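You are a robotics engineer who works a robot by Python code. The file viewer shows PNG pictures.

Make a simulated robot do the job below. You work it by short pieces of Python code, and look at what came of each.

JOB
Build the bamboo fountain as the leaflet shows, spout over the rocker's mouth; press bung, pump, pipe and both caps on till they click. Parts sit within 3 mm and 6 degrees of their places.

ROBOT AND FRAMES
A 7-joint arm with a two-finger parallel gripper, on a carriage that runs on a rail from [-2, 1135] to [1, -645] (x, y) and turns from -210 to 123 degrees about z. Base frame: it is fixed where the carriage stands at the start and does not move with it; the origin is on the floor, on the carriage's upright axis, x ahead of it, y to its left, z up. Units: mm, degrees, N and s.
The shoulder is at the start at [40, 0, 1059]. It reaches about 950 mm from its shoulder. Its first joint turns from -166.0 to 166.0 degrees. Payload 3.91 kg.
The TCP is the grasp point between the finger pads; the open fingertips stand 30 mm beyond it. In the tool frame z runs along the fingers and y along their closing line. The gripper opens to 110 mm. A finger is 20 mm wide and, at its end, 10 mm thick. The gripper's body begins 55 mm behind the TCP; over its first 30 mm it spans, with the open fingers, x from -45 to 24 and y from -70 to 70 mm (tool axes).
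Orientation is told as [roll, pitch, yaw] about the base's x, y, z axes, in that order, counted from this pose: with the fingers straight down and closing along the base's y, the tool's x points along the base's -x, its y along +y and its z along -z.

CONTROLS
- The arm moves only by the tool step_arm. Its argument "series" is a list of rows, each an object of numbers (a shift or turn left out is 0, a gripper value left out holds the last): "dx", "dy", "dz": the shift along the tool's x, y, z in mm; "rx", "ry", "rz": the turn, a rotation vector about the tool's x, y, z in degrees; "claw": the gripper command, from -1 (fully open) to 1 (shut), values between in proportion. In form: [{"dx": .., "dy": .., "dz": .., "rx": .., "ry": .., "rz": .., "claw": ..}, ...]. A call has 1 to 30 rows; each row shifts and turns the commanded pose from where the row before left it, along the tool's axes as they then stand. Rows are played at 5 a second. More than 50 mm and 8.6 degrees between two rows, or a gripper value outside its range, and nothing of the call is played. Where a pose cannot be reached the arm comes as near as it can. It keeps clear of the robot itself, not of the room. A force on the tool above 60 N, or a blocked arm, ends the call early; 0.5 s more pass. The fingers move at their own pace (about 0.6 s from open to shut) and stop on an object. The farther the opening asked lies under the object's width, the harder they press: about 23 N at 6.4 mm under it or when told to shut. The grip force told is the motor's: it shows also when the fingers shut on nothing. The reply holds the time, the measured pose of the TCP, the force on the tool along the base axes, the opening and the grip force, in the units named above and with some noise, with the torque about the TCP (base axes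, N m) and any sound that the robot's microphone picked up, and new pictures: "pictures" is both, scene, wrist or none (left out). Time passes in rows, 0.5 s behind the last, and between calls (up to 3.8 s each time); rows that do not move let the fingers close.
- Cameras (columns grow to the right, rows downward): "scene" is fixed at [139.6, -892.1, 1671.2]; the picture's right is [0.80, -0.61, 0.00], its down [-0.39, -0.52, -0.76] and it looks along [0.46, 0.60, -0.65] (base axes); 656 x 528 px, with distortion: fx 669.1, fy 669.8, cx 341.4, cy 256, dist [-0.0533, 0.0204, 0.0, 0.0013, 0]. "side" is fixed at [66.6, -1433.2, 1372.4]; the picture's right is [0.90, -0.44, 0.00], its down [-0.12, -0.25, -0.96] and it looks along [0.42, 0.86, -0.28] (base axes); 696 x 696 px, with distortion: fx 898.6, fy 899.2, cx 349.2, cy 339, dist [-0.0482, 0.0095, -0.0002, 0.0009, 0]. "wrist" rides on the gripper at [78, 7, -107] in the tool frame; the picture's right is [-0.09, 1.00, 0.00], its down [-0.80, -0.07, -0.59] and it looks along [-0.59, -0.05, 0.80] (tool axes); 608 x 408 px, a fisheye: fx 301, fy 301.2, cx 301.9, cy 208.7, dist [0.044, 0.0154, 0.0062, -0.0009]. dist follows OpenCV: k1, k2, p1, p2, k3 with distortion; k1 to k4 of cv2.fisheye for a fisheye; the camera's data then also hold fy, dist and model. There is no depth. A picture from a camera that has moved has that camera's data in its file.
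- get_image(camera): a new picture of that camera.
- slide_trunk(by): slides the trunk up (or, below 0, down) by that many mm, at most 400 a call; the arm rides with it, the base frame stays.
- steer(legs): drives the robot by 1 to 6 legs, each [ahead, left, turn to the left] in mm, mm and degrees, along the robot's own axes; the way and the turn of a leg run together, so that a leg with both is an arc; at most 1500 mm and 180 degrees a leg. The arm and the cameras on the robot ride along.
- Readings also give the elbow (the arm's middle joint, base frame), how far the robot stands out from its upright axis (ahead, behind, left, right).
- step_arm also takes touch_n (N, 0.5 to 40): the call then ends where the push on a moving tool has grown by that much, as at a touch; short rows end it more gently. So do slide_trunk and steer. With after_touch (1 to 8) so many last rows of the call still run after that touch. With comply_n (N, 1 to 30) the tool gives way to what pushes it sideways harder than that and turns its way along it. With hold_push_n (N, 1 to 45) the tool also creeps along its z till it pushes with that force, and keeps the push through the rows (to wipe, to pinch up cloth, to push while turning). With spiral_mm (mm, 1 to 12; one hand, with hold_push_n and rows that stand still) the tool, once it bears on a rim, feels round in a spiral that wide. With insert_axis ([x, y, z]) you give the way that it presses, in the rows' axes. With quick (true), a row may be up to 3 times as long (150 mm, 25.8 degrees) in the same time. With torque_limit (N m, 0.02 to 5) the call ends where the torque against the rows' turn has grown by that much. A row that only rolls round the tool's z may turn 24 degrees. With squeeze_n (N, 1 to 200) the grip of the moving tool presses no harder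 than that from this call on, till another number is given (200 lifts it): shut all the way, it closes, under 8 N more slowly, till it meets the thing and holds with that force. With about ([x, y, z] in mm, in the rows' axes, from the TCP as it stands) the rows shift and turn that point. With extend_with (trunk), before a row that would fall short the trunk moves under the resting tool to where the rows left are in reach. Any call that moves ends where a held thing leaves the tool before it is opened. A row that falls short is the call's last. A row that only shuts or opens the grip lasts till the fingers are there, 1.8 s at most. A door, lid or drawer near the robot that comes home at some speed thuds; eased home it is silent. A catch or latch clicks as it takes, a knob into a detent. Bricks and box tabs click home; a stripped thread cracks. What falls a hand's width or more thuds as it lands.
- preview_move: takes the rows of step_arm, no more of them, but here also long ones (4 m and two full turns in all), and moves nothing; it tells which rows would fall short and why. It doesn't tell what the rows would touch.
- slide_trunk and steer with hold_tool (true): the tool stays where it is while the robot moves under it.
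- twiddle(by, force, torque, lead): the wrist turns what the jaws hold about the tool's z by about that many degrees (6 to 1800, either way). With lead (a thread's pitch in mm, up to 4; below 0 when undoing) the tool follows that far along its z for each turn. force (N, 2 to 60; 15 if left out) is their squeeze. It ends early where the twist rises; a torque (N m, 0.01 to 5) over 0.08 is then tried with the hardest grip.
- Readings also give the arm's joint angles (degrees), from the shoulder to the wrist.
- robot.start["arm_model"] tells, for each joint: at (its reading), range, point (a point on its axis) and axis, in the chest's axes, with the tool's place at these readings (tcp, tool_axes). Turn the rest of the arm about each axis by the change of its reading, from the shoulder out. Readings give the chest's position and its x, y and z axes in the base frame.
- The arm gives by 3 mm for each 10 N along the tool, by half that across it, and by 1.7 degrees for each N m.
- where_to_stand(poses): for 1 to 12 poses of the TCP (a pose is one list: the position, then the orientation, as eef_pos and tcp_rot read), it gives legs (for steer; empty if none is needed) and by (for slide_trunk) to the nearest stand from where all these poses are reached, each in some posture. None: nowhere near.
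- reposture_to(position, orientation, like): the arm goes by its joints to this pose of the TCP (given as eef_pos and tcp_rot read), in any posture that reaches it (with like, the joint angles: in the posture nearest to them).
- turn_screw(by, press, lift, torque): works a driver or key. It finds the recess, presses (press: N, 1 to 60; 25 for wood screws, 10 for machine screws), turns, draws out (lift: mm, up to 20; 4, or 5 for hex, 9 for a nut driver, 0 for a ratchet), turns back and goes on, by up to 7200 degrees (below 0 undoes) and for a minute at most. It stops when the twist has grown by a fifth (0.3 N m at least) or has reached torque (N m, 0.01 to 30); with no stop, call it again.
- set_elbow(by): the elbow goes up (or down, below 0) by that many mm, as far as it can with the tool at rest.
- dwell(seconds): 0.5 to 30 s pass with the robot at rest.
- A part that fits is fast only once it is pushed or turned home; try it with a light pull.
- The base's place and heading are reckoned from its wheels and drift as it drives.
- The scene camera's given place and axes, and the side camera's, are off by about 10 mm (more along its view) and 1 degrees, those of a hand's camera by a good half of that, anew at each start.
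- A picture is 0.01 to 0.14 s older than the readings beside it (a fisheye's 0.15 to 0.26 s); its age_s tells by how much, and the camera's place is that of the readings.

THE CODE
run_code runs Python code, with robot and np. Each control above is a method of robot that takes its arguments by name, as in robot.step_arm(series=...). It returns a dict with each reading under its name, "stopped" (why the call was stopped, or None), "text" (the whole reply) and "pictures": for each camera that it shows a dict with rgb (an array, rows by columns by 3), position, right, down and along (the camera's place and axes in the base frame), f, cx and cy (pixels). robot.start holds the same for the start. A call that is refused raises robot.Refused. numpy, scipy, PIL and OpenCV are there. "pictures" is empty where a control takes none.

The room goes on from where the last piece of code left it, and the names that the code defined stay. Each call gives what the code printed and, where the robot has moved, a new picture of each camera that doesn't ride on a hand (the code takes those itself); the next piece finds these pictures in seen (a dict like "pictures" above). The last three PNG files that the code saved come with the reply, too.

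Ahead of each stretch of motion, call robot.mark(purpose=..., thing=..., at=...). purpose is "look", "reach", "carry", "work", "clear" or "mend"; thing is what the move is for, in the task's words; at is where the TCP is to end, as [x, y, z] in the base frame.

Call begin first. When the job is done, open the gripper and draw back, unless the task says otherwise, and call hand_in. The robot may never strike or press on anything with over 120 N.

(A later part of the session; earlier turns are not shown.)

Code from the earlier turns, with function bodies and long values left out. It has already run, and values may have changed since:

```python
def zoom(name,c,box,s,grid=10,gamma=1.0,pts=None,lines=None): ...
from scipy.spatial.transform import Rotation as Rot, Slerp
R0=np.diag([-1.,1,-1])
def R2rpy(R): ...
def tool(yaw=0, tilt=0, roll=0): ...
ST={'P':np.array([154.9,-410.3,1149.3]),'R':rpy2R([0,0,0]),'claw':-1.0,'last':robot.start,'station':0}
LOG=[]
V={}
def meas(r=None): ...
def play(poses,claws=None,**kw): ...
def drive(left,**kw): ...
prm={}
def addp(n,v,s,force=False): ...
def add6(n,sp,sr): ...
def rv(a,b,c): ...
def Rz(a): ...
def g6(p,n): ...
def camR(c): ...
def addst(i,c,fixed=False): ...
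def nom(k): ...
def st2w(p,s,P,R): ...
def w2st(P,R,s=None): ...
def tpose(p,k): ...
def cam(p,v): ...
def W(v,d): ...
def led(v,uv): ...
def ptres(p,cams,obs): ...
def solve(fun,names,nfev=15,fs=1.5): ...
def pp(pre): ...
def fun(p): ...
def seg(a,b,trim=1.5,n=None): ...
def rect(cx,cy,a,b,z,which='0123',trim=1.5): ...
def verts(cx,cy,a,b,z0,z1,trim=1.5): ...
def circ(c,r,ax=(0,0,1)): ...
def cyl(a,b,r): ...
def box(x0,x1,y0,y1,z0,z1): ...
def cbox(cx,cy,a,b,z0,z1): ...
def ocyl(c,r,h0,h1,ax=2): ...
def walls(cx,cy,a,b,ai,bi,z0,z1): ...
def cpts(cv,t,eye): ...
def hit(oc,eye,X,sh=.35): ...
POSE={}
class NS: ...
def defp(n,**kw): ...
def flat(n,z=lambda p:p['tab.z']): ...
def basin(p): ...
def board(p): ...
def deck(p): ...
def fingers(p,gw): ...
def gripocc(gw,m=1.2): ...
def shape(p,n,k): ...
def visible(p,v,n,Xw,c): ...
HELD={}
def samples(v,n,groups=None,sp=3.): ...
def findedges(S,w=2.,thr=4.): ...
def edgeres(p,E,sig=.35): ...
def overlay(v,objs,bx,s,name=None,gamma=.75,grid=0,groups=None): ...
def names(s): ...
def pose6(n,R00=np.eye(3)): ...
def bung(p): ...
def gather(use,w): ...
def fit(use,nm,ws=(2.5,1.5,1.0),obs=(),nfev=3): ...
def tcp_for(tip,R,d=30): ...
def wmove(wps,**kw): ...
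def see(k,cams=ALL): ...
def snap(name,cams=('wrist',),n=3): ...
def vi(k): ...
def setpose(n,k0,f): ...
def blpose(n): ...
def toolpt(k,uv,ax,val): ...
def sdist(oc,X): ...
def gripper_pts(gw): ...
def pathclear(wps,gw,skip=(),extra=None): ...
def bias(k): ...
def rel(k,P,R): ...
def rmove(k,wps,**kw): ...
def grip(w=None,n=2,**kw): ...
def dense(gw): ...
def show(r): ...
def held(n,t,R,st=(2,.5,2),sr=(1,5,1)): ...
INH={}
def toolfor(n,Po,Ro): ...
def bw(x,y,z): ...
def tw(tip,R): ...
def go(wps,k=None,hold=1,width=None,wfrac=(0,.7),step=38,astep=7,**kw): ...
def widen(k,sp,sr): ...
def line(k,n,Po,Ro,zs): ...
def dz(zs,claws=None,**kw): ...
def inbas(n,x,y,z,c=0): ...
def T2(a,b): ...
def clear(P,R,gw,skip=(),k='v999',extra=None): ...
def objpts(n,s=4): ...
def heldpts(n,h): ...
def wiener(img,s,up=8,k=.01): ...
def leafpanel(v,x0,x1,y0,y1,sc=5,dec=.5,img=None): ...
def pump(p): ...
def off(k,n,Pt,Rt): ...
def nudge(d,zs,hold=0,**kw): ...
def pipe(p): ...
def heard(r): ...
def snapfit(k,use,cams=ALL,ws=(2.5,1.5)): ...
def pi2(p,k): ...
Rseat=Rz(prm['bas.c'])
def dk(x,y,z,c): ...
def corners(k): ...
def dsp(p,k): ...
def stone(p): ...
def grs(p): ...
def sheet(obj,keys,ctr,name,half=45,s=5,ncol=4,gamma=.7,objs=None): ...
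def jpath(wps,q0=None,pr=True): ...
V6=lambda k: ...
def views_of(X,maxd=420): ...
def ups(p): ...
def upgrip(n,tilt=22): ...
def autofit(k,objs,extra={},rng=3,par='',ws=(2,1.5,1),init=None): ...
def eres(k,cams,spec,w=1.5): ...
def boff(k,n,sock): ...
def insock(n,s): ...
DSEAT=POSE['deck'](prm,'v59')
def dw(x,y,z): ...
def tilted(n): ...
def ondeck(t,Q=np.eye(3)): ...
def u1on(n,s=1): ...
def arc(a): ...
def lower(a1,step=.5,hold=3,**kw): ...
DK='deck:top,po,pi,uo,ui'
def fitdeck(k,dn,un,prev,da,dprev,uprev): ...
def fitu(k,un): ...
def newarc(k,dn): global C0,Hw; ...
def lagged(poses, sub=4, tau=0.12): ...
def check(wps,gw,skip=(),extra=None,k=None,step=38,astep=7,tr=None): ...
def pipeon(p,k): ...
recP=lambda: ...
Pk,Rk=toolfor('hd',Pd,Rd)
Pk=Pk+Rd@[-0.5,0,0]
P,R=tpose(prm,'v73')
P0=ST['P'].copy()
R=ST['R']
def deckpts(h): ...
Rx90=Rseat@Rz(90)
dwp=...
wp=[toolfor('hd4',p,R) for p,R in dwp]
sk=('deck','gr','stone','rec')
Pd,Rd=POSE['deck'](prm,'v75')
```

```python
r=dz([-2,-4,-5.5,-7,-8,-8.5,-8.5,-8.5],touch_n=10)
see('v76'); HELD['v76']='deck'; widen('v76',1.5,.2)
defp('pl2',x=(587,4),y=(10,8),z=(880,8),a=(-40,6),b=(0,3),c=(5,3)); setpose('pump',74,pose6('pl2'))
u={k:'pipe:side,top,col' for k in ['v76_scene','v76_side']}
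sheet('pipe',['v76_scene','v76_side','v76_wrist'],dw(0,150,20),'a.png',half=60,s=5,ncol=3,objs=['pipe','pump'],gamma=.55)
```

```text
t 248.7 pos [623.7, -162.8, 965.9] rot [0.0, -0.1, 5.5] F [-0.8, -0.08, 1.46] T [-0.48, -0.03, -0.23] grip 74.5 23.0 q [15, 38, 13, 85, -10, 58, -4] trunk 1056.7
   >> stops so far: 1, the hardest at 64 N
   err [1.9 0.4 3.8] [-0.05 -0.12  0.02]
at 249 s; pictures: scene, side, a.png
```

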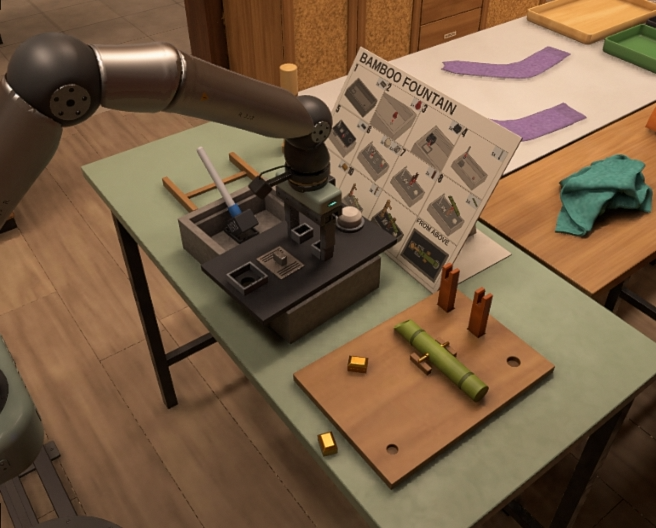

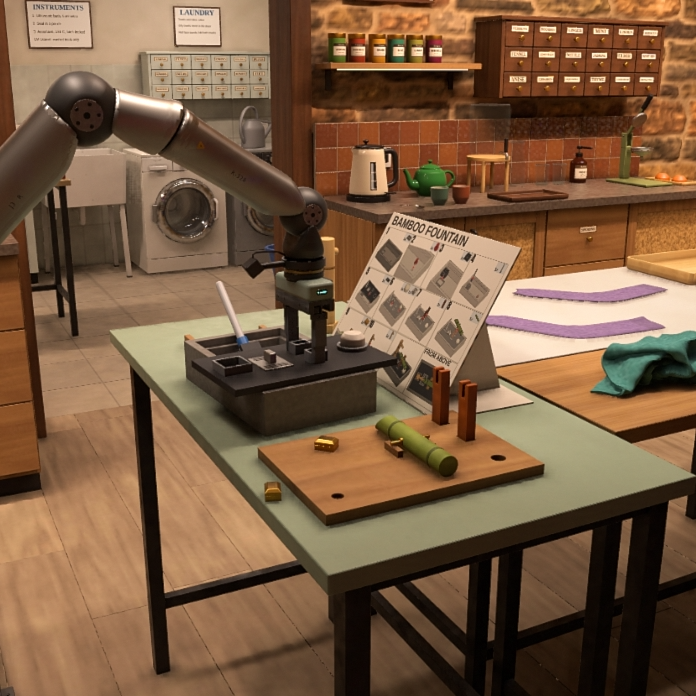

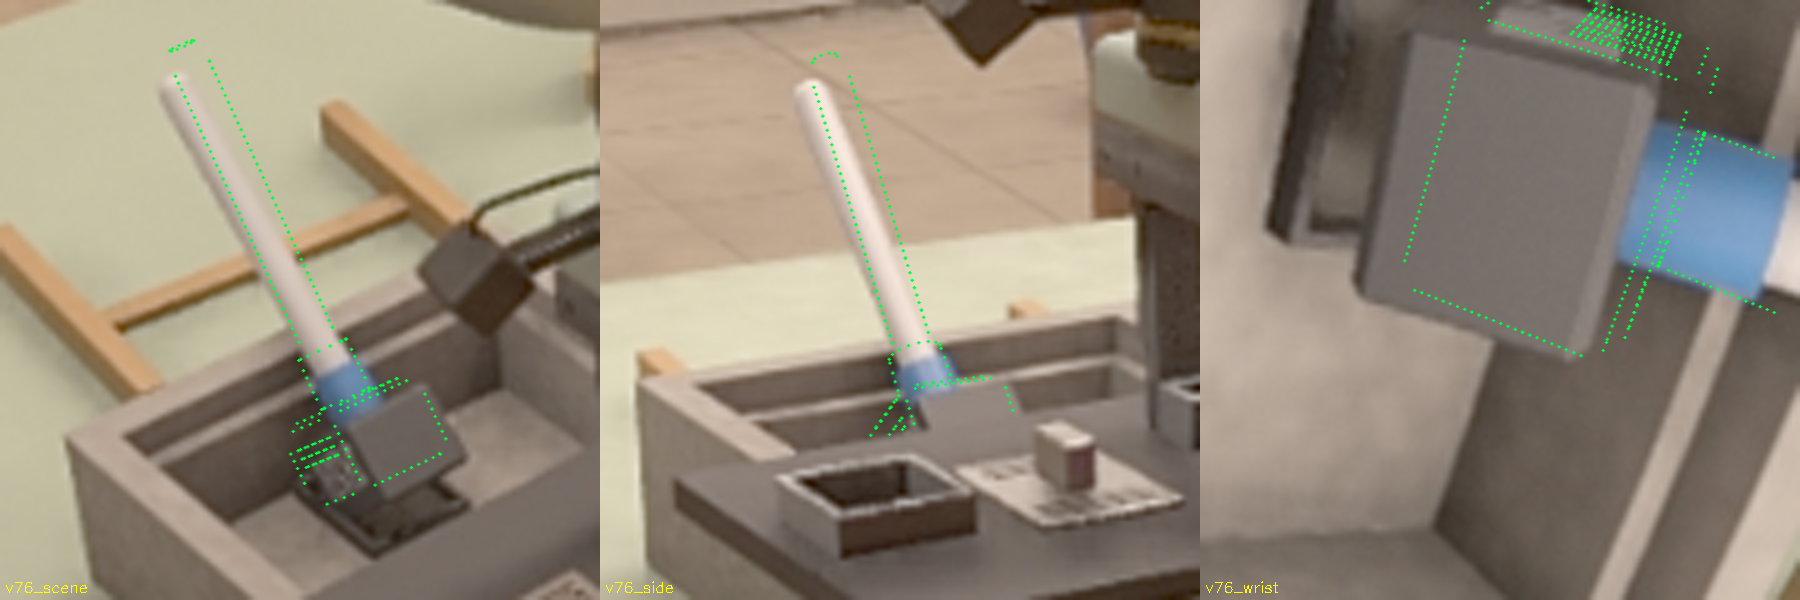

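```python
for c in 'xyzabc': prm['v76.'+c]=prm['v75.'+c]
fit({'v76_wrist':'bas:top,in,ledge,fo,fi '+DK},V6('v76'),ws=(3,2,1.5)); pp('v76')
prm['pl2.y']=3.; prm['pl2.z']=879.; prm['pl2.a']=-43.; prm['pl2.x']=587.5
u={k:'pipe:side,top,col pump:sh,bot,vert' for k in ['v76_scene','v76_side','v76_wrist']}
fit(u,'pl2',ws=(4,3,2,1.5,1)); pp('pl2')
Pq,Rq=POSE['pump'](prm,'v76'); Pb,Rb=POSE['bas'](prm,'v76')
print([(Rb.T@(Pq+Rq@[0,y,z]-Pb)).round(1) for y in(-23.1,23.1) for z in(0,30)], Rb.T@(Pq+Rq@[0,0,175]-Pb))
sheet('pipe',['v76_scene','v76_side','v76_wrist'],dw(0,130,0),'a.png',half=75,s=4,ncol=3,objs=['pipe','pump','bas'],gamma=.55)
for r in LOG:
    if 88<r['clock']<117: print(r['clock'],r['eef_pos'],r['tcp_rot'],r['contact_force'],r['grip_width'],r['grip_force'],heard(r),r['stopped'] and 'stop')
```

```text
w 3 n 350 mad 0.67
w 2 n 347 mad 0.69
w 1.5 n 348 mad 0.69
v76 x=0.75(0.51) y=-0.50(0.27) z=-1.11(0.45) a=0.06(0.13) b=-0.03(0.14) c=-0.03(0.12)
w 4 n 210 mad 1.51
w 3 n 227 mad 0.71
w 2 n 225 mad 0.6
w 1.5 n 209 mad 0.5
w 1 n 199 mad 0.47
pl2 x=590.15(0.08) y=-1.81(0.32) z=880.65(0.26) a=-45.10(0.23) b=-4.16(0.12) c=4.74(0.15)
[array([ 0.5, 77.6, 47.3]), array([-0.5, 98.9, 68.5]), array([  1.2, 110.2,  14.6]), array([  0.2, 131.5,  35.7])] [ -5.01 218.1  154.1 ]
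88.6 [581.8, 13.1, 1002.4] [0.1, -25.1, 9.7] [0.4, -0.3, 12.5] 13.3 22.9 [] None
89.1 [581.8, 13.0, 1002.4] [0.1, -25.1, 9.7] [-1.9, 0.8, 16.4] 13.3 22.8 [] None
89.9 [582.9, 13.5, 1001.8] [-0.1, -24.7, 9.6] [1.0, 0.1, -1.9] 13.3 23.0 [] None
92.0 [583.5, 15.2, 1034.2] [-0.1, -24.6, 9.5] [0.8, -0.9, -1.9] 13.3 22.9 [] None
93.3 [583.3, 15.6, 1011.0] [-0.2, -24.6, 9.5] [0.1, 1.0, -1.7] 13.3 23.6 [] None
95.1 [582.8, 13.2, 1002.9] [0.1, -24.6, 9.5] [-0.8, 0.7, 5.5] 13.3 23.2 [] None
95.6 [582.6, 13.2, 1002.9] [0.0, -24.7, 9.6] [-0.4, -0.5, 5.9] 13.3 23.0 [] None
96.3 [582.9, 13.3, 1002.9] [0.0, -24.7, 9.6] [-2.1, -0.6, 10.1] 13.3 23.0 [] None
97.0 [582.5, 13.2, 1002.8] [0.0, -24.9, 9.7] [-2.7, -0.1, 13.3] 13.3 23.2 [] None
98.3 [582.5, 13.2, 1003.1] [-0.2, -24.1, 9.7] [1.0, 0.2, 0.1] 25.3 0.0 [] None
100.2 [575.2, 13.2, 933.4] [0.0, -40.0, 5.2] [-0.1, 0.1, -0.7] 25.3 0.1 [] None
102.5 [577.7, 14.5, 927.6] [-0.1, -40.2, 5.3] [-1.1, -0.7, 2.3] 25.2 0.1 ['heard: snap'] stop
103.4 [576.5, 13.7, 928.8] [-0.1, -40.1, 5.2] [0.0, -0.1, 0.2] 25.3 0.0 [] None
104.3 [576.5, 13.4, 928.8] [-0.1, -40.0, 4.8] [0.2, -1.2, 0.2] 19.4 5.8 [] None
105.4 [576.4, 14.4, 932.6] [-0.1, -39.9, 4.9] [-0.3, 0.7, -2.0] 19.4 6.1 ['heard: pop'] None
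108.2 [575.0, 14.1, 939.0] [-0.2, -39.9, 4.9] [-0.1, 0.0, -1.5] 18.4 22.3 [] None
109.6 [576.2, 12.6, 929.4] [-0.2, -39.9, 4.7] [-1.4, 0.0, 3.1] 18.4 22.8 [] None
110.8 [576.1, 12.6, 929.7] [-0.2, -39.9, 4.7] [0.6, -0.2, -0.3] 24.7 0.0 [] None
112.0 [576.2, 12.8, 927.2] [0.1, -40.4, 4.7] [-1.5, -0.5, 11.4] 24.8 0.0 ['heard: snap'] None
113.1 [577.6, 12.5, 929.1] [0.0, -39.9, 4.7] [0.3, -0.2, -0.4] 24.4 0.0 [] None
114.2 [577.1, 14.3, 929.3] [0.0, -39.9, 4.7] [0.1, 1.0, -0.5] 19.1 5.6 [] None
115.3 [577.1, 14.4, 929.3] [0.0, -39.9, 4.7] [0.1, 0.5, -2.3] 19.1 5.5 [] None
116.0 [578.0, 15.5, 929.8] [0.0, -39.9, 4.7] [-1.0, -0.1, -0.6] 30.1 0.1 [] None
at 249 s; pictures: a.png
```

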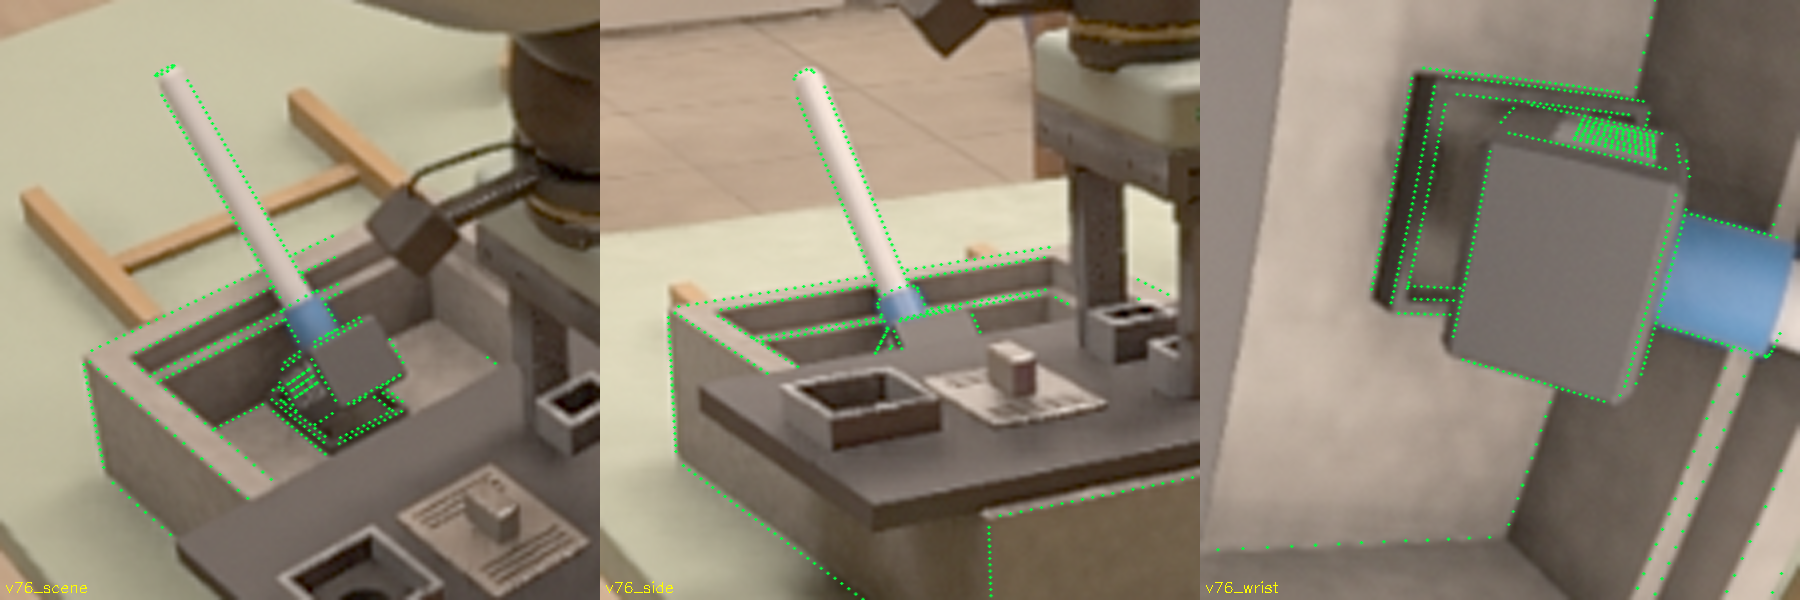

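```python
Pd,Rd=POSE['deck'](prm,'v76'); print(DSEAT[1].T@(Pd-dw(0,0,0)),R2rpy(Rd@R0))
defp('dp',x=(Pd[0],2),y=(Pd[1],2),z=(prm['tab.z']+prm['bas.h']+11,1),a=(0,.2),b=(0,.2),c=(95.05,1)); setpose('deck',77,pose6('dp'))
Rrel=tool(0,25); tcpq=np.array([-4.2,0,136.5])
Pk,Rk=Pq+Rq@tcpq,Rq@Rrel; print(Pk,R2rpy(Rk))
P,R=tpose(prm,'v76')
back=[(P+[0,0,28],R)]
pre=Pk-Rk@[-22,0,48]
wp=[(P+[-10,8,60],R),(np.array([540,-50,1055.]),Rz(5)@rv(-15,0,0)@tool(0,12)),(pre+[-12,-25,15],Rz(5)@rv(-38,0,0)@tool(0,24)),(pre,Rk)]
print(check(back+wp,92,tr='pipe',skip=('rec',)),check(back+wp,40,tr='pipe',skip=('rec',)),clear(pre,Rk,40),clear(Pk,Rk,36))
_=jpath(back+wp+[(Pk,Rk)],q0=ST['last']['joint angles'])
```

```text
[  0.59 -69.73  15.8 ] [-0.21 -0.02 95.28]
[572.86  93.85 976.57] [-48.71 -19.18  24.35]
pipe [40, 40, 40, 40, 40, 40, 40, 40, 40, 40, 40, 40, 40, 40, 40, 40, 40, 40, 40, 40, 40, 40, 40, 40, 40, 40, 40, 40, 40, 36, 33, 33, 32, 32, 33, 35, 36, 38, 40, 40, 40, 40, 40, 40, 40]
pipe [40, 40, 40, 40, 40, 40, 40, 40, 40, 40, 40, 40, 40, 40, 40, 40, 40, 40, 40, 40, 40, 40, 40, 40, 40, 40, 40, 40, 40, 40, 40, 38, 34, 31, 29, 27, 25, 24, 23, 23, 23, 23, 23, 24, 24]
{'bas': 23.4, 'deck': 1.3, 'gr': 31.1, 'pipe': 32.1} {'deck': -1.3, 'gr': 27.6, 'pipe': 22.9} {'pipe': 23.9} {'bas': 29.8, 'pipe': 11.9}
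[ 15.  38.  13.  84. -10.  59.  -5.] 0.0
[15. 36. 14. 83. -9. 62. -5.] 0.0
[ 14.  31.  14.  86. -10.  62.  -4.] 0.0
[ 11.  26.  13.  94. -13.  57.   2.] 0.0
[  6.  20.  13. 101. -18.  53.   9.] 0.0
[  0.  17.  13. 106. -24.  50.  19.] 0.0
[ -6.  16.  12. 108. -32.  50.  30.] 0.0
[-13.  17.  12. 110. -42.  52.  41.] 0.0
[-20.  20.  12. 110. -50.  55.  51.] 0.0
[-27.  24.  11. 109. -56.  60.  59.] 0.0
[-32.  29.  10. 106. -61.  65.  64.] 0.0
[-34.  33.   9. 103. -65.  67.  66.] 0.0
[-32.  36.   8. 101. -66.  65.  65.] 0.0
[-31.  37.   7. 100. -67.  64.  64.] 0.0
at 249 s; pictures: none, as the robot has not moved
```

```python
r=grip(90,2)
r=dz([8,18,30,36],touch_n=4); assert not r['stopped']
robot.mark(purpose='mend',thing='pump and pipe',at=list(Pk.round()))
r=go(wp,None,hold=4,width=40,wfrac=(.15,.6))
see('v77'); widen('v77',2,.2)
autofit('v77','bas:top,in,ledge,fo,fi,floor pump:sh,bot,vert pipe:side,col'); print(bias('v77')[0])
overlay('v77_wrist',['pipe','pump','bas','fin'],(100,0,508,280),3,'a.png')
```

```text
t 249.9 pos [623.8, -162.9, 965.9] rot [0.0, -0.1, 5.6] F [-0.2, 0.0, -1.03] T [0.03, -0.01, 0.01] grip 89.7 0.1 q [15, 38, 13, 85, -10, 58, -4] trunk 1056.6
   >> stops so far: 1, the hardest at 64 N
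   err [2.  0.3 3.8] [-0.05 -0.12  0.12]
t 251.9 pos [621.7, -161.9, 998.3] rot [0.0, -0.1, 5.6] F [0.1, -0.3, -0.5] T [0.03, 0.0, -0.02] grip 89.7 0.1 q [15, 36, 14, 84, -9, 61, -5] trunk 1056.6
   >> stops so far: 1, the hardest at 64 N
   err [-0.1  1.3  0.2] [-0.05 -0.12  0.12]
t 255.2 pos [530.9, 112.8, 999.0] rot [-48.7, -19.1, 24.2] F [0.18, 0.39, 0.08] T [-0.02, -0.04, 0.0] grip 40.0 0.1 q [-36, 33, 7, 103, -63, 67, 65] trunk 1056.6
   >> stops so far: 1, the hardest at 64 N
   err [ 0.8  0.2 -0.1] [-0.03  0.07 -0.13]
[(-193, [-0.6, -0.5, 0.3]), (-192, [-0.5, -0.4, 0.3]), (-180, [3.3, -1.5, -1.5]), (-177, [1.3, -1.0, -0.5]), (-102, [-2.7, 2.3, 1.2])]
w 2 n 272 mad 0.54
w 1.5 n 267 mad 0.48
w 1 n 240 mad 0.42
v77 x=-0.35(0.30) y=-0.76(0.28) z=-0.66(0.32) a=-0.20(0.06) b=-0.11(0.08) c=0.03(0.09)
[ 1.   -0.15 -0.58]
at 255 s; pictures: scene, side, a.png
```

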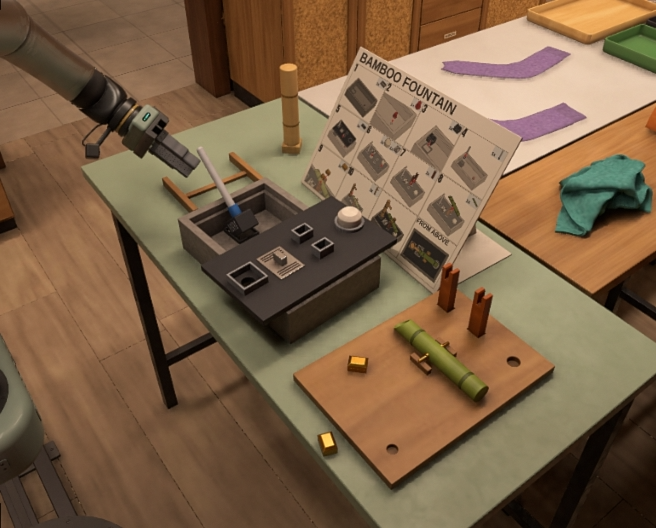

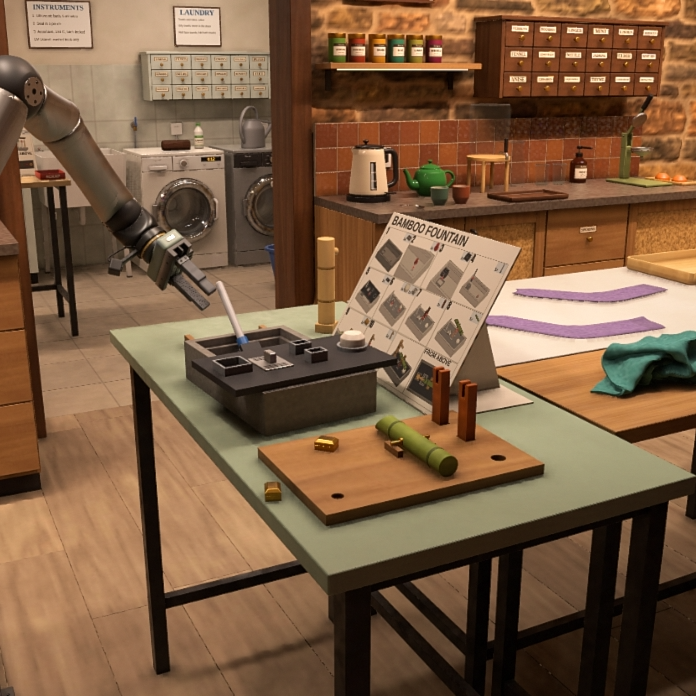

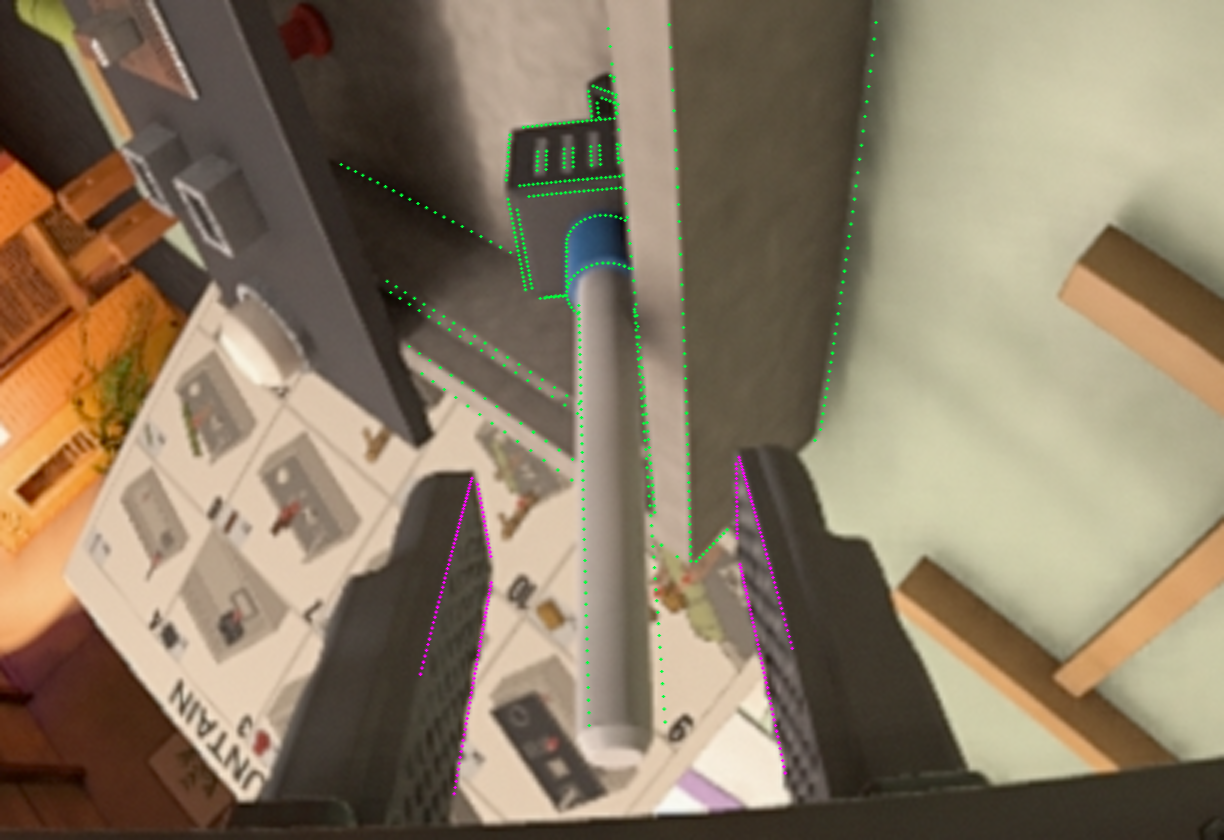

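```python
u={k:'pipe:side,top,col pump:sh,bot,vert' for k in ['v76_scene','v76_side','v76_wrist','v77_scene','v77_side']}; u['v77_wrist']='bas:top,in,ledge,fo,fi,floor,bot pump:sh,bot,vert,top pipe:side,col'; u['v76_wrist']+=' bas:top,in,ledge,fo,fi'
prm['pl2.a']+=.5
fit(u,'pl2 '+V6('v77')+' '+V6('v76'),ws=(3,2,1.5,1)); pp('pl2 v77')
overlay('v77_wrist',['pipe','pump','bas','fin'],(200,0,408,280),3,'a.png')
Pq,Rq=POSE['pump'](prm,'v77'); Pk,Rk=Pq+Rq@tcpq,Rq@Rrel
r=go([(Pk,Rk)],'v77',hold=3,step=12,width=28,touch_n=2)
see('v78'); widen('v78',2,.2)
autofit('v78','bas:top,in,ledge,fo,fi,floor,bot pump:sh,bot,vert,top pipe:side,col',init='v77',rng=0); P,R=tpose(prm,'v78'); print(Rk.T@(P-Pk),np.degrees(Rot.from_matrix(Rk.T@R).as_rotvec()))
overlay('v78_wrist',['pipe','pump','bas','fin'],(200,0,408,280),3,'b.png')
```

```text
w 3 n 858 mad 0.66
w 2 n 835 mad 0.6
w 1.5 n 822 mad 0.59
w 1 n 782 mad 0.52
pl2 x=590.18(0.10) y=-1.36(0.13) z=880.37(0.10) a=-44.40(0.09) b=-4.26(0.10) c=5.03(0.18)
v77 x=-1.32(0.30) y=-0.02(0.30) z=0.50(0.28) a=-0.01(0.08) b=-0.02(0.08) c=0.11(0.09)
t 258.2 pos [574.1, 91.3, 976.9] rot [-48.1, -19.3, 24.4] F [-0.04, -0.1, -0.09] T [0.02, -0.03, 0.0] grip 27.7 0.1 q [-32, 37, 6, 100, -66, 63, 64] trunk 1057.0
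   >> stops so far: 1, the hardest at 64 N
   err [1.1 0.1 0.1] [-0.16  0.1  -0.1 ]
[(-185, [-1.1, -0.3, 0.6])]
w 2 n 306 mad 0.76
w 1.5 n 298 mad 0.77
w 1 n 268 mad 0.7
v78 x=-0.72(0.17) y=0.05(0.14) z=0.82(0.15) a=-0.11(0.03) b=0.26(0.06) c=0.03(0.07)
[-0.5   0.08  0.5 ] [ 0.08  0.27 -0.36]
at 258 s; pictures: scene, side, a.png, b.png
```

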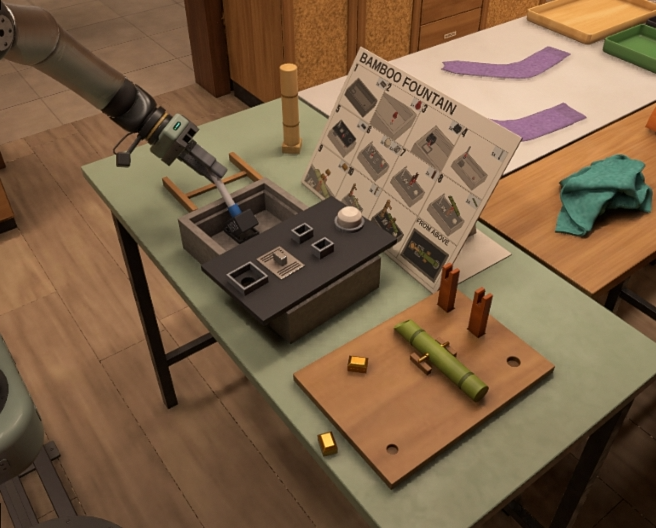

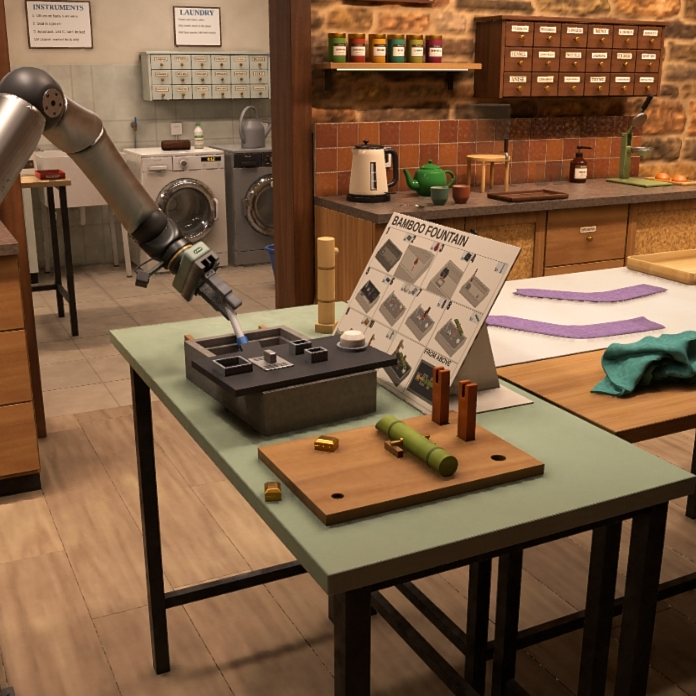

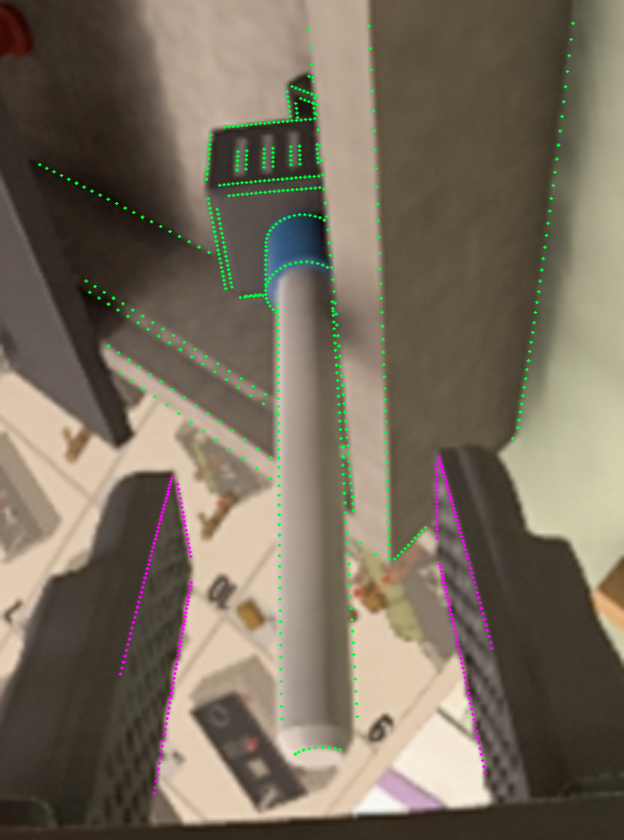

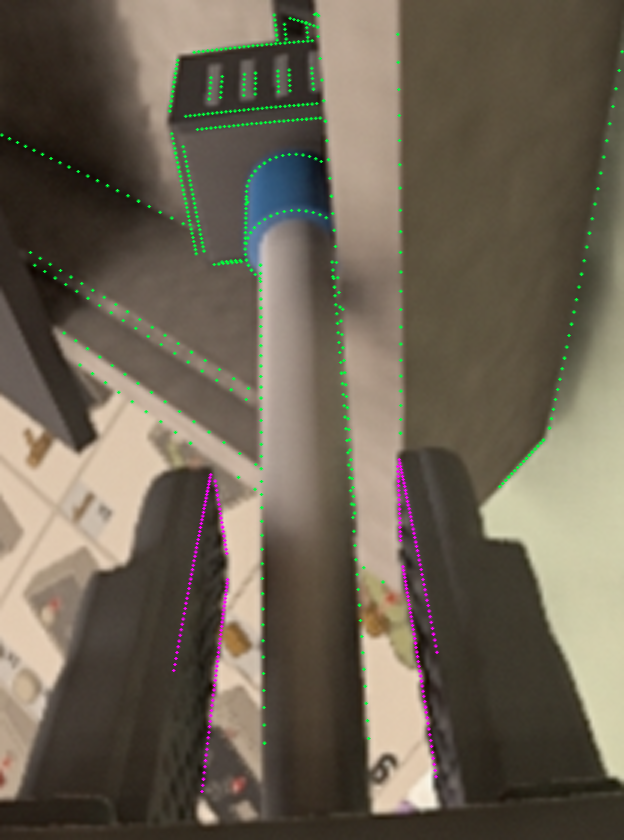

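```python
r=grip(None,2)
P,R=tpose(prm,'v78')
setpose('pump',79,held('hp5',R.T@(Pq-P),R.T@Rq,st=(2,1,2),sr=(.7,2,2)))
frame=bw(prm['bas.fx'],prm['bas.fy'],prm['bas.fh']); print(frame)
def pumppts(h):
    t,Q=INH[h](prm); X=np.vstack([objpts('pump'),objpts('pipe')+[0,0,26.94]]); return X@Q.T+t
pw=[(Pq+[0,0,6],Rq@rv(3,0,0)),(bw(0,99,41),Rb@rv(-27,-2,0)),(bw(0,106,39),Rb@rv(-9,0,0)),(frame+[0,0,8],Rb)]
wp=[toolfor('hp5',p,R) for p,R in pw]
sk=('pump','pipe','rec')
print(check(wp,14,skip=sk), check(wp,14,skip=sk,extra=pumppts('hp5'),tr='bas',step=20,astep=4))
r=go(wp,'v78',hold=4,step=20,astep=4)
see('v79'); HELD['v79']='pipe'; widen('v79',2,.2)
autofit('v79','bas:top,in,ledge,ledge2,fo,fi,floor'); 
fit({'v79_wrist':'pump:sh,bot,vert,top,gr pipe:side,col','v79_scene':'pump:sh,bot,vert pipe:side,col','v79_side':'pipe:side,col'},'hp5',ws=(3,2,1.5,1)); pp('hp5')
off('v79','pump',frame,Rb)
overlay('v79_wrist',['pipe','pump','bas'],(200,0,408,200),5,'a.png',gamma=.55)
sheet('pipe',['v79_scene','v79_side'],frame+[0,0,25],'b.png',half=40,s=8,ncol=2,objs=['pipe','pump','bas'],gamma=.55)
```

```text
t 259.0 pos [574.1, 91.3, 976.7] rot [-48.0, -19.3, 24.4] F [-0.14, 0.28, 0.12] T [0.04, 0.01, 0.01] grip 13.2 23.1 q [-32, 37, 6, 100, -66, 63, 64] trunk 1057.0
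   >> stops so far: 1, the hardest at 64 N
   err [ 1.1  0.1 -0.1] [-0.08  0.14 -0.07]
[587.88  14.15 871.26]
bas [-1, -1, -1, -1, -1, -1, 0, 1, 2, 3, 3, 4, 5, 6, 6, 6, 6, 6, 6, 6, 6, 6, 6, 6, 7, 7, 7, 7, 7, 7, 7, 7, 7, 7, 6, 6, 6, 6, 6, 6, 6, 6, 6, 6, 6, 6, 6, 6]
{'bas': 29.8} {'table': 13.4, 'bas': -1.1}
t 262.8 pos [584.5, 10.9, 1014.3] rot [0.2, -25.0, 5.3] F [0.02, -0.18, -1.07] T [0.0, -0.05, -0.01] grip 13.2 22.9 q [5, 22, 23, 109, -26, 28, 29] trunk 1057.0
   >> stops so far: 1, the hardest at 64 N
   err [ 0.3 -1.2 -0.7] [0.11 0.17 0.02]
changed between frames wrist 52083
[(-218, [1.0, -1.7, 1.9]), (-216, [1.1, -1.6, 1.7]), (-171, [-2.5, -1.4, -0.9]), (-99, [0.6, 1.6, 2.0]), (-56, [-1.7, 2.2, -2.1])]
w 2 n 266 mad 0.35
w 1.5 n 267 mad 0.34
w 1 n 261 mad 0.32
v79 x=0.59(0.31) y=-1.33(0.23) z=1.31(0.30) a=-0.15(0.09) b=-0.25(0.14) c=0.11(0.06)
w 3 n 335 mad 0.7
w 2 n 319 mad 0.68
w 1.5 n 314 mad 0.64
w 1 n 288 mad 0.57
hp5 x=54.34(0.08) y=0.08(0.05) z=124.93(0.17) a=-0.84(0.09) b=0.13(0.12) c=-2.45(0.12)
v79 offset [ 0.68 -2.04  8.54] rot [-0.08 -0.33  2.73] bias [ 1.1  -1.57  0.83]
at 263 s; pictures: scene, side, a.png, b.png
```

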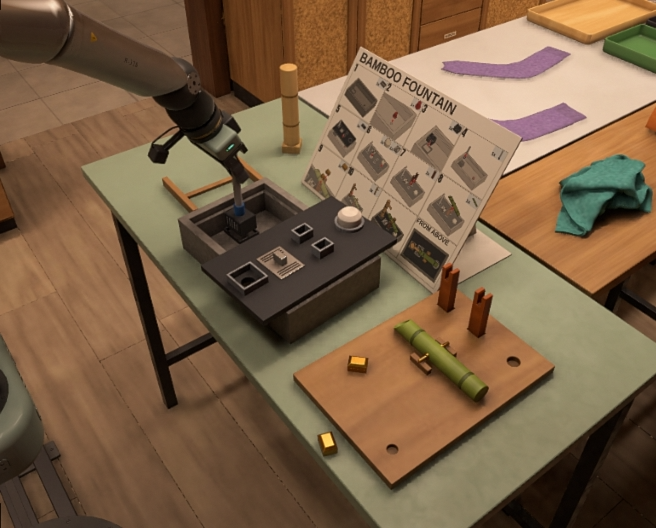

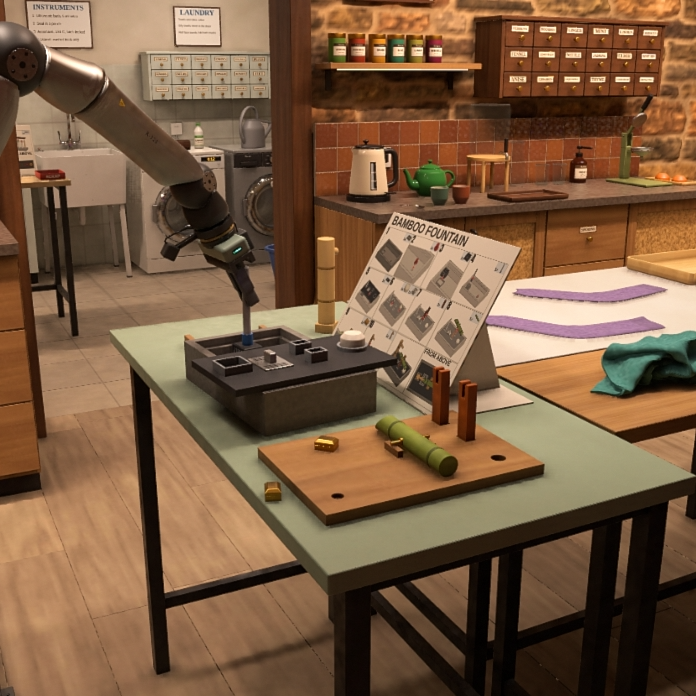

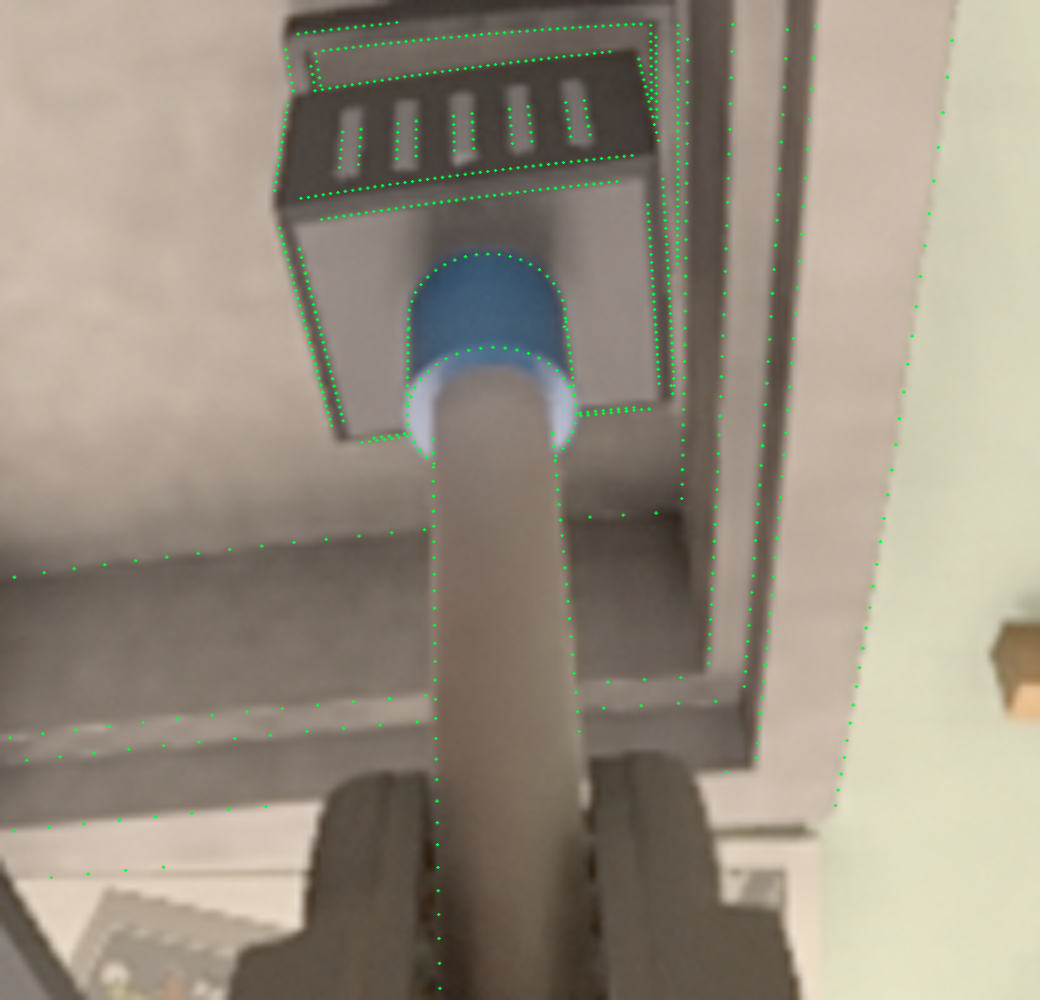

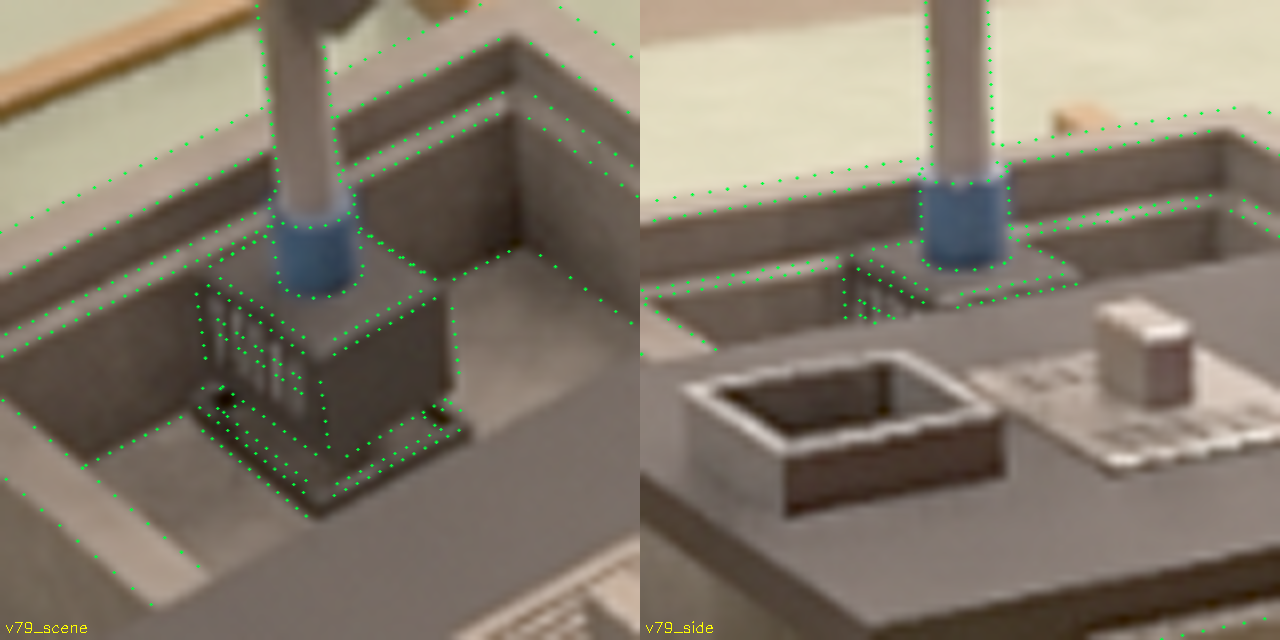

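```python
r=play(line('v79','hp5',frame,Rb,[6,3,3,3,3,3]),touch_n=2.5)
see('v80'); HELD['v80']='pipe'; widen('v80',2,.2)
autofit('v80','bas:top,in,ledge,ledge2,fo,fi,floor',init='v79',rng=0)
fit({'v80_wrist':'pump:sh,bot,vert,top,gr pipe:side,col bas:top,in,ledge,ledge2,fo,fi,floor','v80_scene':'pump:sh,bot,vert pipe:side,col','v80_side':'pipe:side,col'},'hp5 '+V6('v80'),ws=(2,1.5,1)); pp('hp5 v80')
off('v80','pump',frame,Rb)
overlay('v80_wrist',['pipe','pump','bas'],(240,0,360,100),9,'a.png',gamma=.55)
zoom('b.png',V['v80_wrist'],(240,0,360,60),10,0,.5)
```

```text
t 264.1 pos [585.0, 14.3, 1008.7] rot [0.0, -25.0, 2.7] F [0.11, -0.12, -1.18] T [-0.02, 0.0, 0.01] grip 13.2 23.1 q [2, 22, 20, 109, -27, 28, 34] trunk 1057.0
   >> stops so far: 1, the hardest at 64 N
   err [ 0.9  0.2 -0.8] [-0.12 -0.18  0.06]
[(-216, [0.7, 0.1, -1.0])]
w 2 n 256 mad 0.41
w 1.5 n 254 mad 0.4
w 1 n 254 mad 0.4
v80 x=0.32(0.29) y=-0.70(0.21) z=-0.30(0.26) a=0.18(0.09) b=-0.27(0.13) c=0.00(0.06)
w 2 n 578 mad 0.51
w 1.5 n 572 mad 0.51
w 1 n 550 mad 0.48
hp5 x=54.34(0.09) y=-0.00(0.05) z=125.03(0.20) a=-0.79(0.09) b=0.18(0.14) c=-2.42(0.12)
v80 x=0.05(0.22) y=-0.81(0.20) z=-0.04(0.21) a=0.22(0.09) b=-0.29(0.10) c=-0.02(0.06)
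v80 offset [0.47 1.2  2.08] rot [ 0.14 -0.35 -0.13] bias [ 0.49 -0.72 -0.02]
at 264 s; pictures: scene, side, a.png, b.png
```

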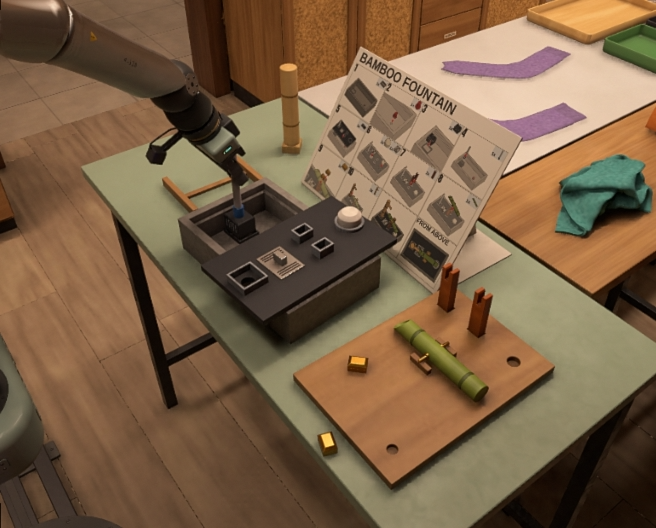

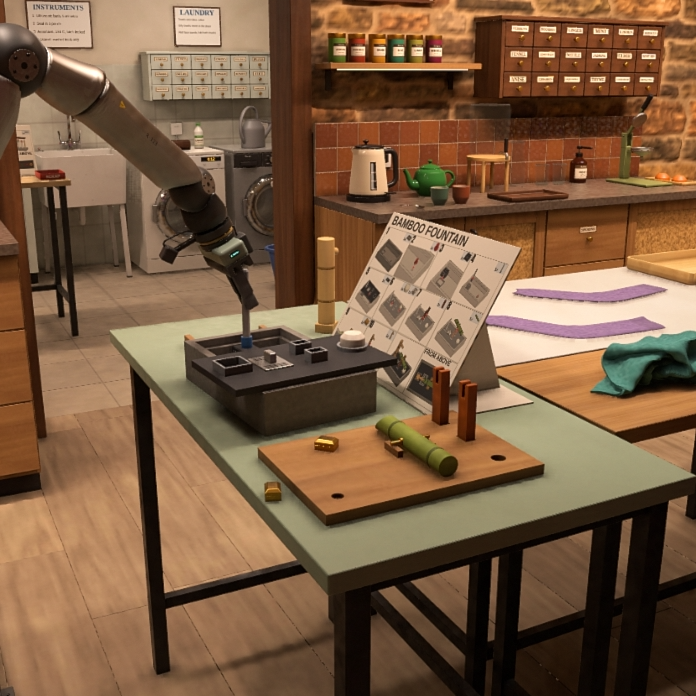

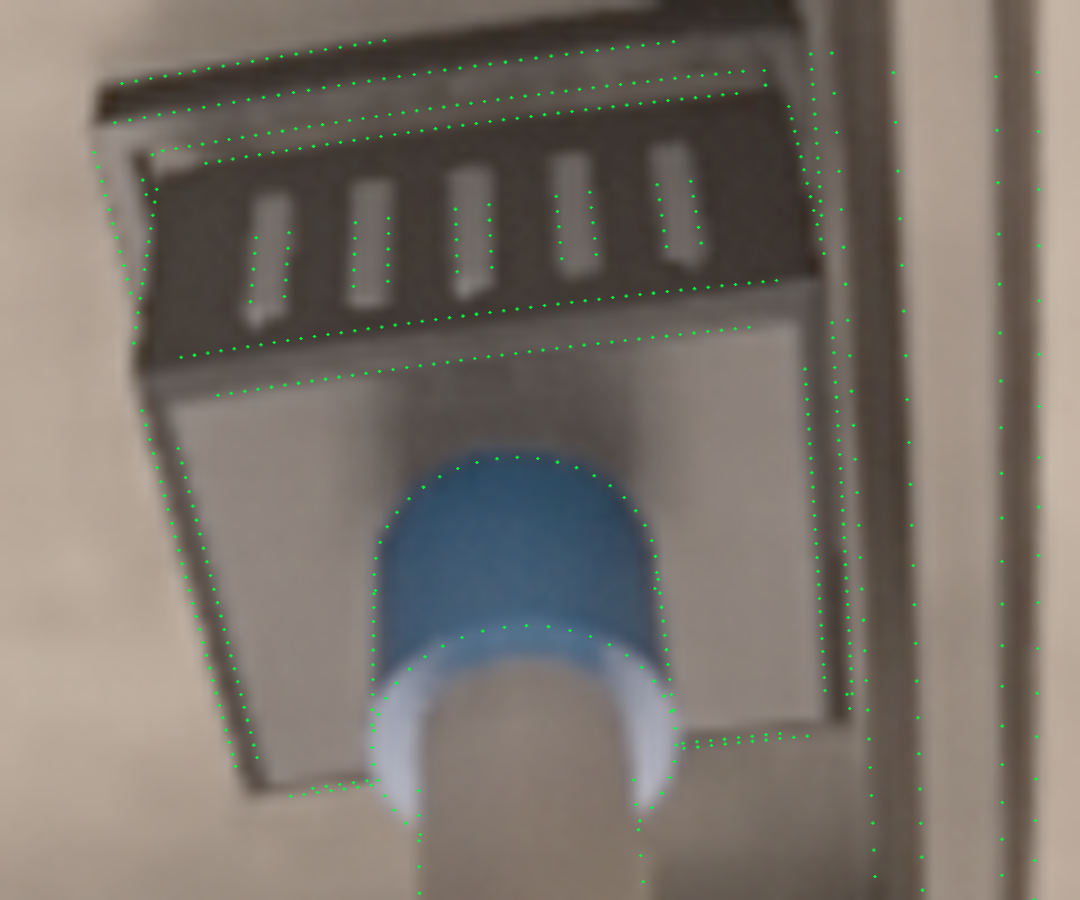

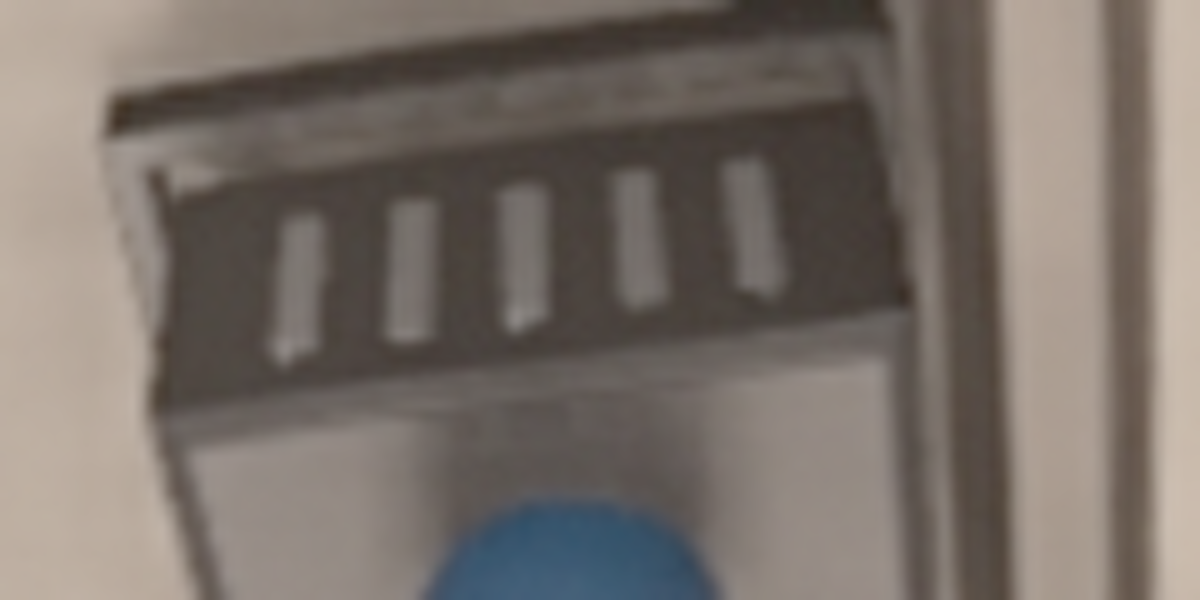

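```python
z0=meas()[0][2]
r=nudge((-0.3,-1.15),[-0.3,-1,-2.2,-3.5,-5,-6.5,-8,-9.3,-10.5],hold=2,touch_n=4); print('sank',z0-meas()[0][2])
see('v81'); HELD['v81']='pipe'; widen('v81',2,.2)
autofit('v81','bas:top,in,ledge,ledge2,fo,floor',init='v80',rng=0)
off('v81','pump',frame,Rb)
overlay('v81_wrist',['pipe','pump','bas'],(240,0,360,100),9,'a.png',gamma=.55)
```

```text
t 266.6 pos [583.7, 14.2, 1002.6] rot [0.0, -25.0, 2.7] F [0.4, -0.4, -1.1] T [-0.03, -0.02, 0.04] grip 13.2 22.7 q [2, 23, 20, 110, -28, 27, 34] trunk 1057.0
   >> stops so far: 1, the hardest at 64 N
   >> stopped in row 10: the force on the tool changed by as much as was asked; the commanded pose now lies on the row's line, as far along as the tool got
sank 6.100000000000023
[(-217, [0.2, -1.9, -0.2])]
w 2 n 258 mad 0.33
w 1.5 n 254 mad 0.34
w 1 n 249 mad 0.33
v81 x=0.57(0.28) y=-1.83(0.22) z=-0.03(0.29) a=0.17(0.10) b=-0.07(0.12) c=-0.00(0.06)
v81 offset [ 0.75  0.1  -5.41] rot [ 0.11 -0.21 -0.07] bias [ 1.59 -1.75 -0.58]
at 267 s; pictures: scene, side, a.png
```

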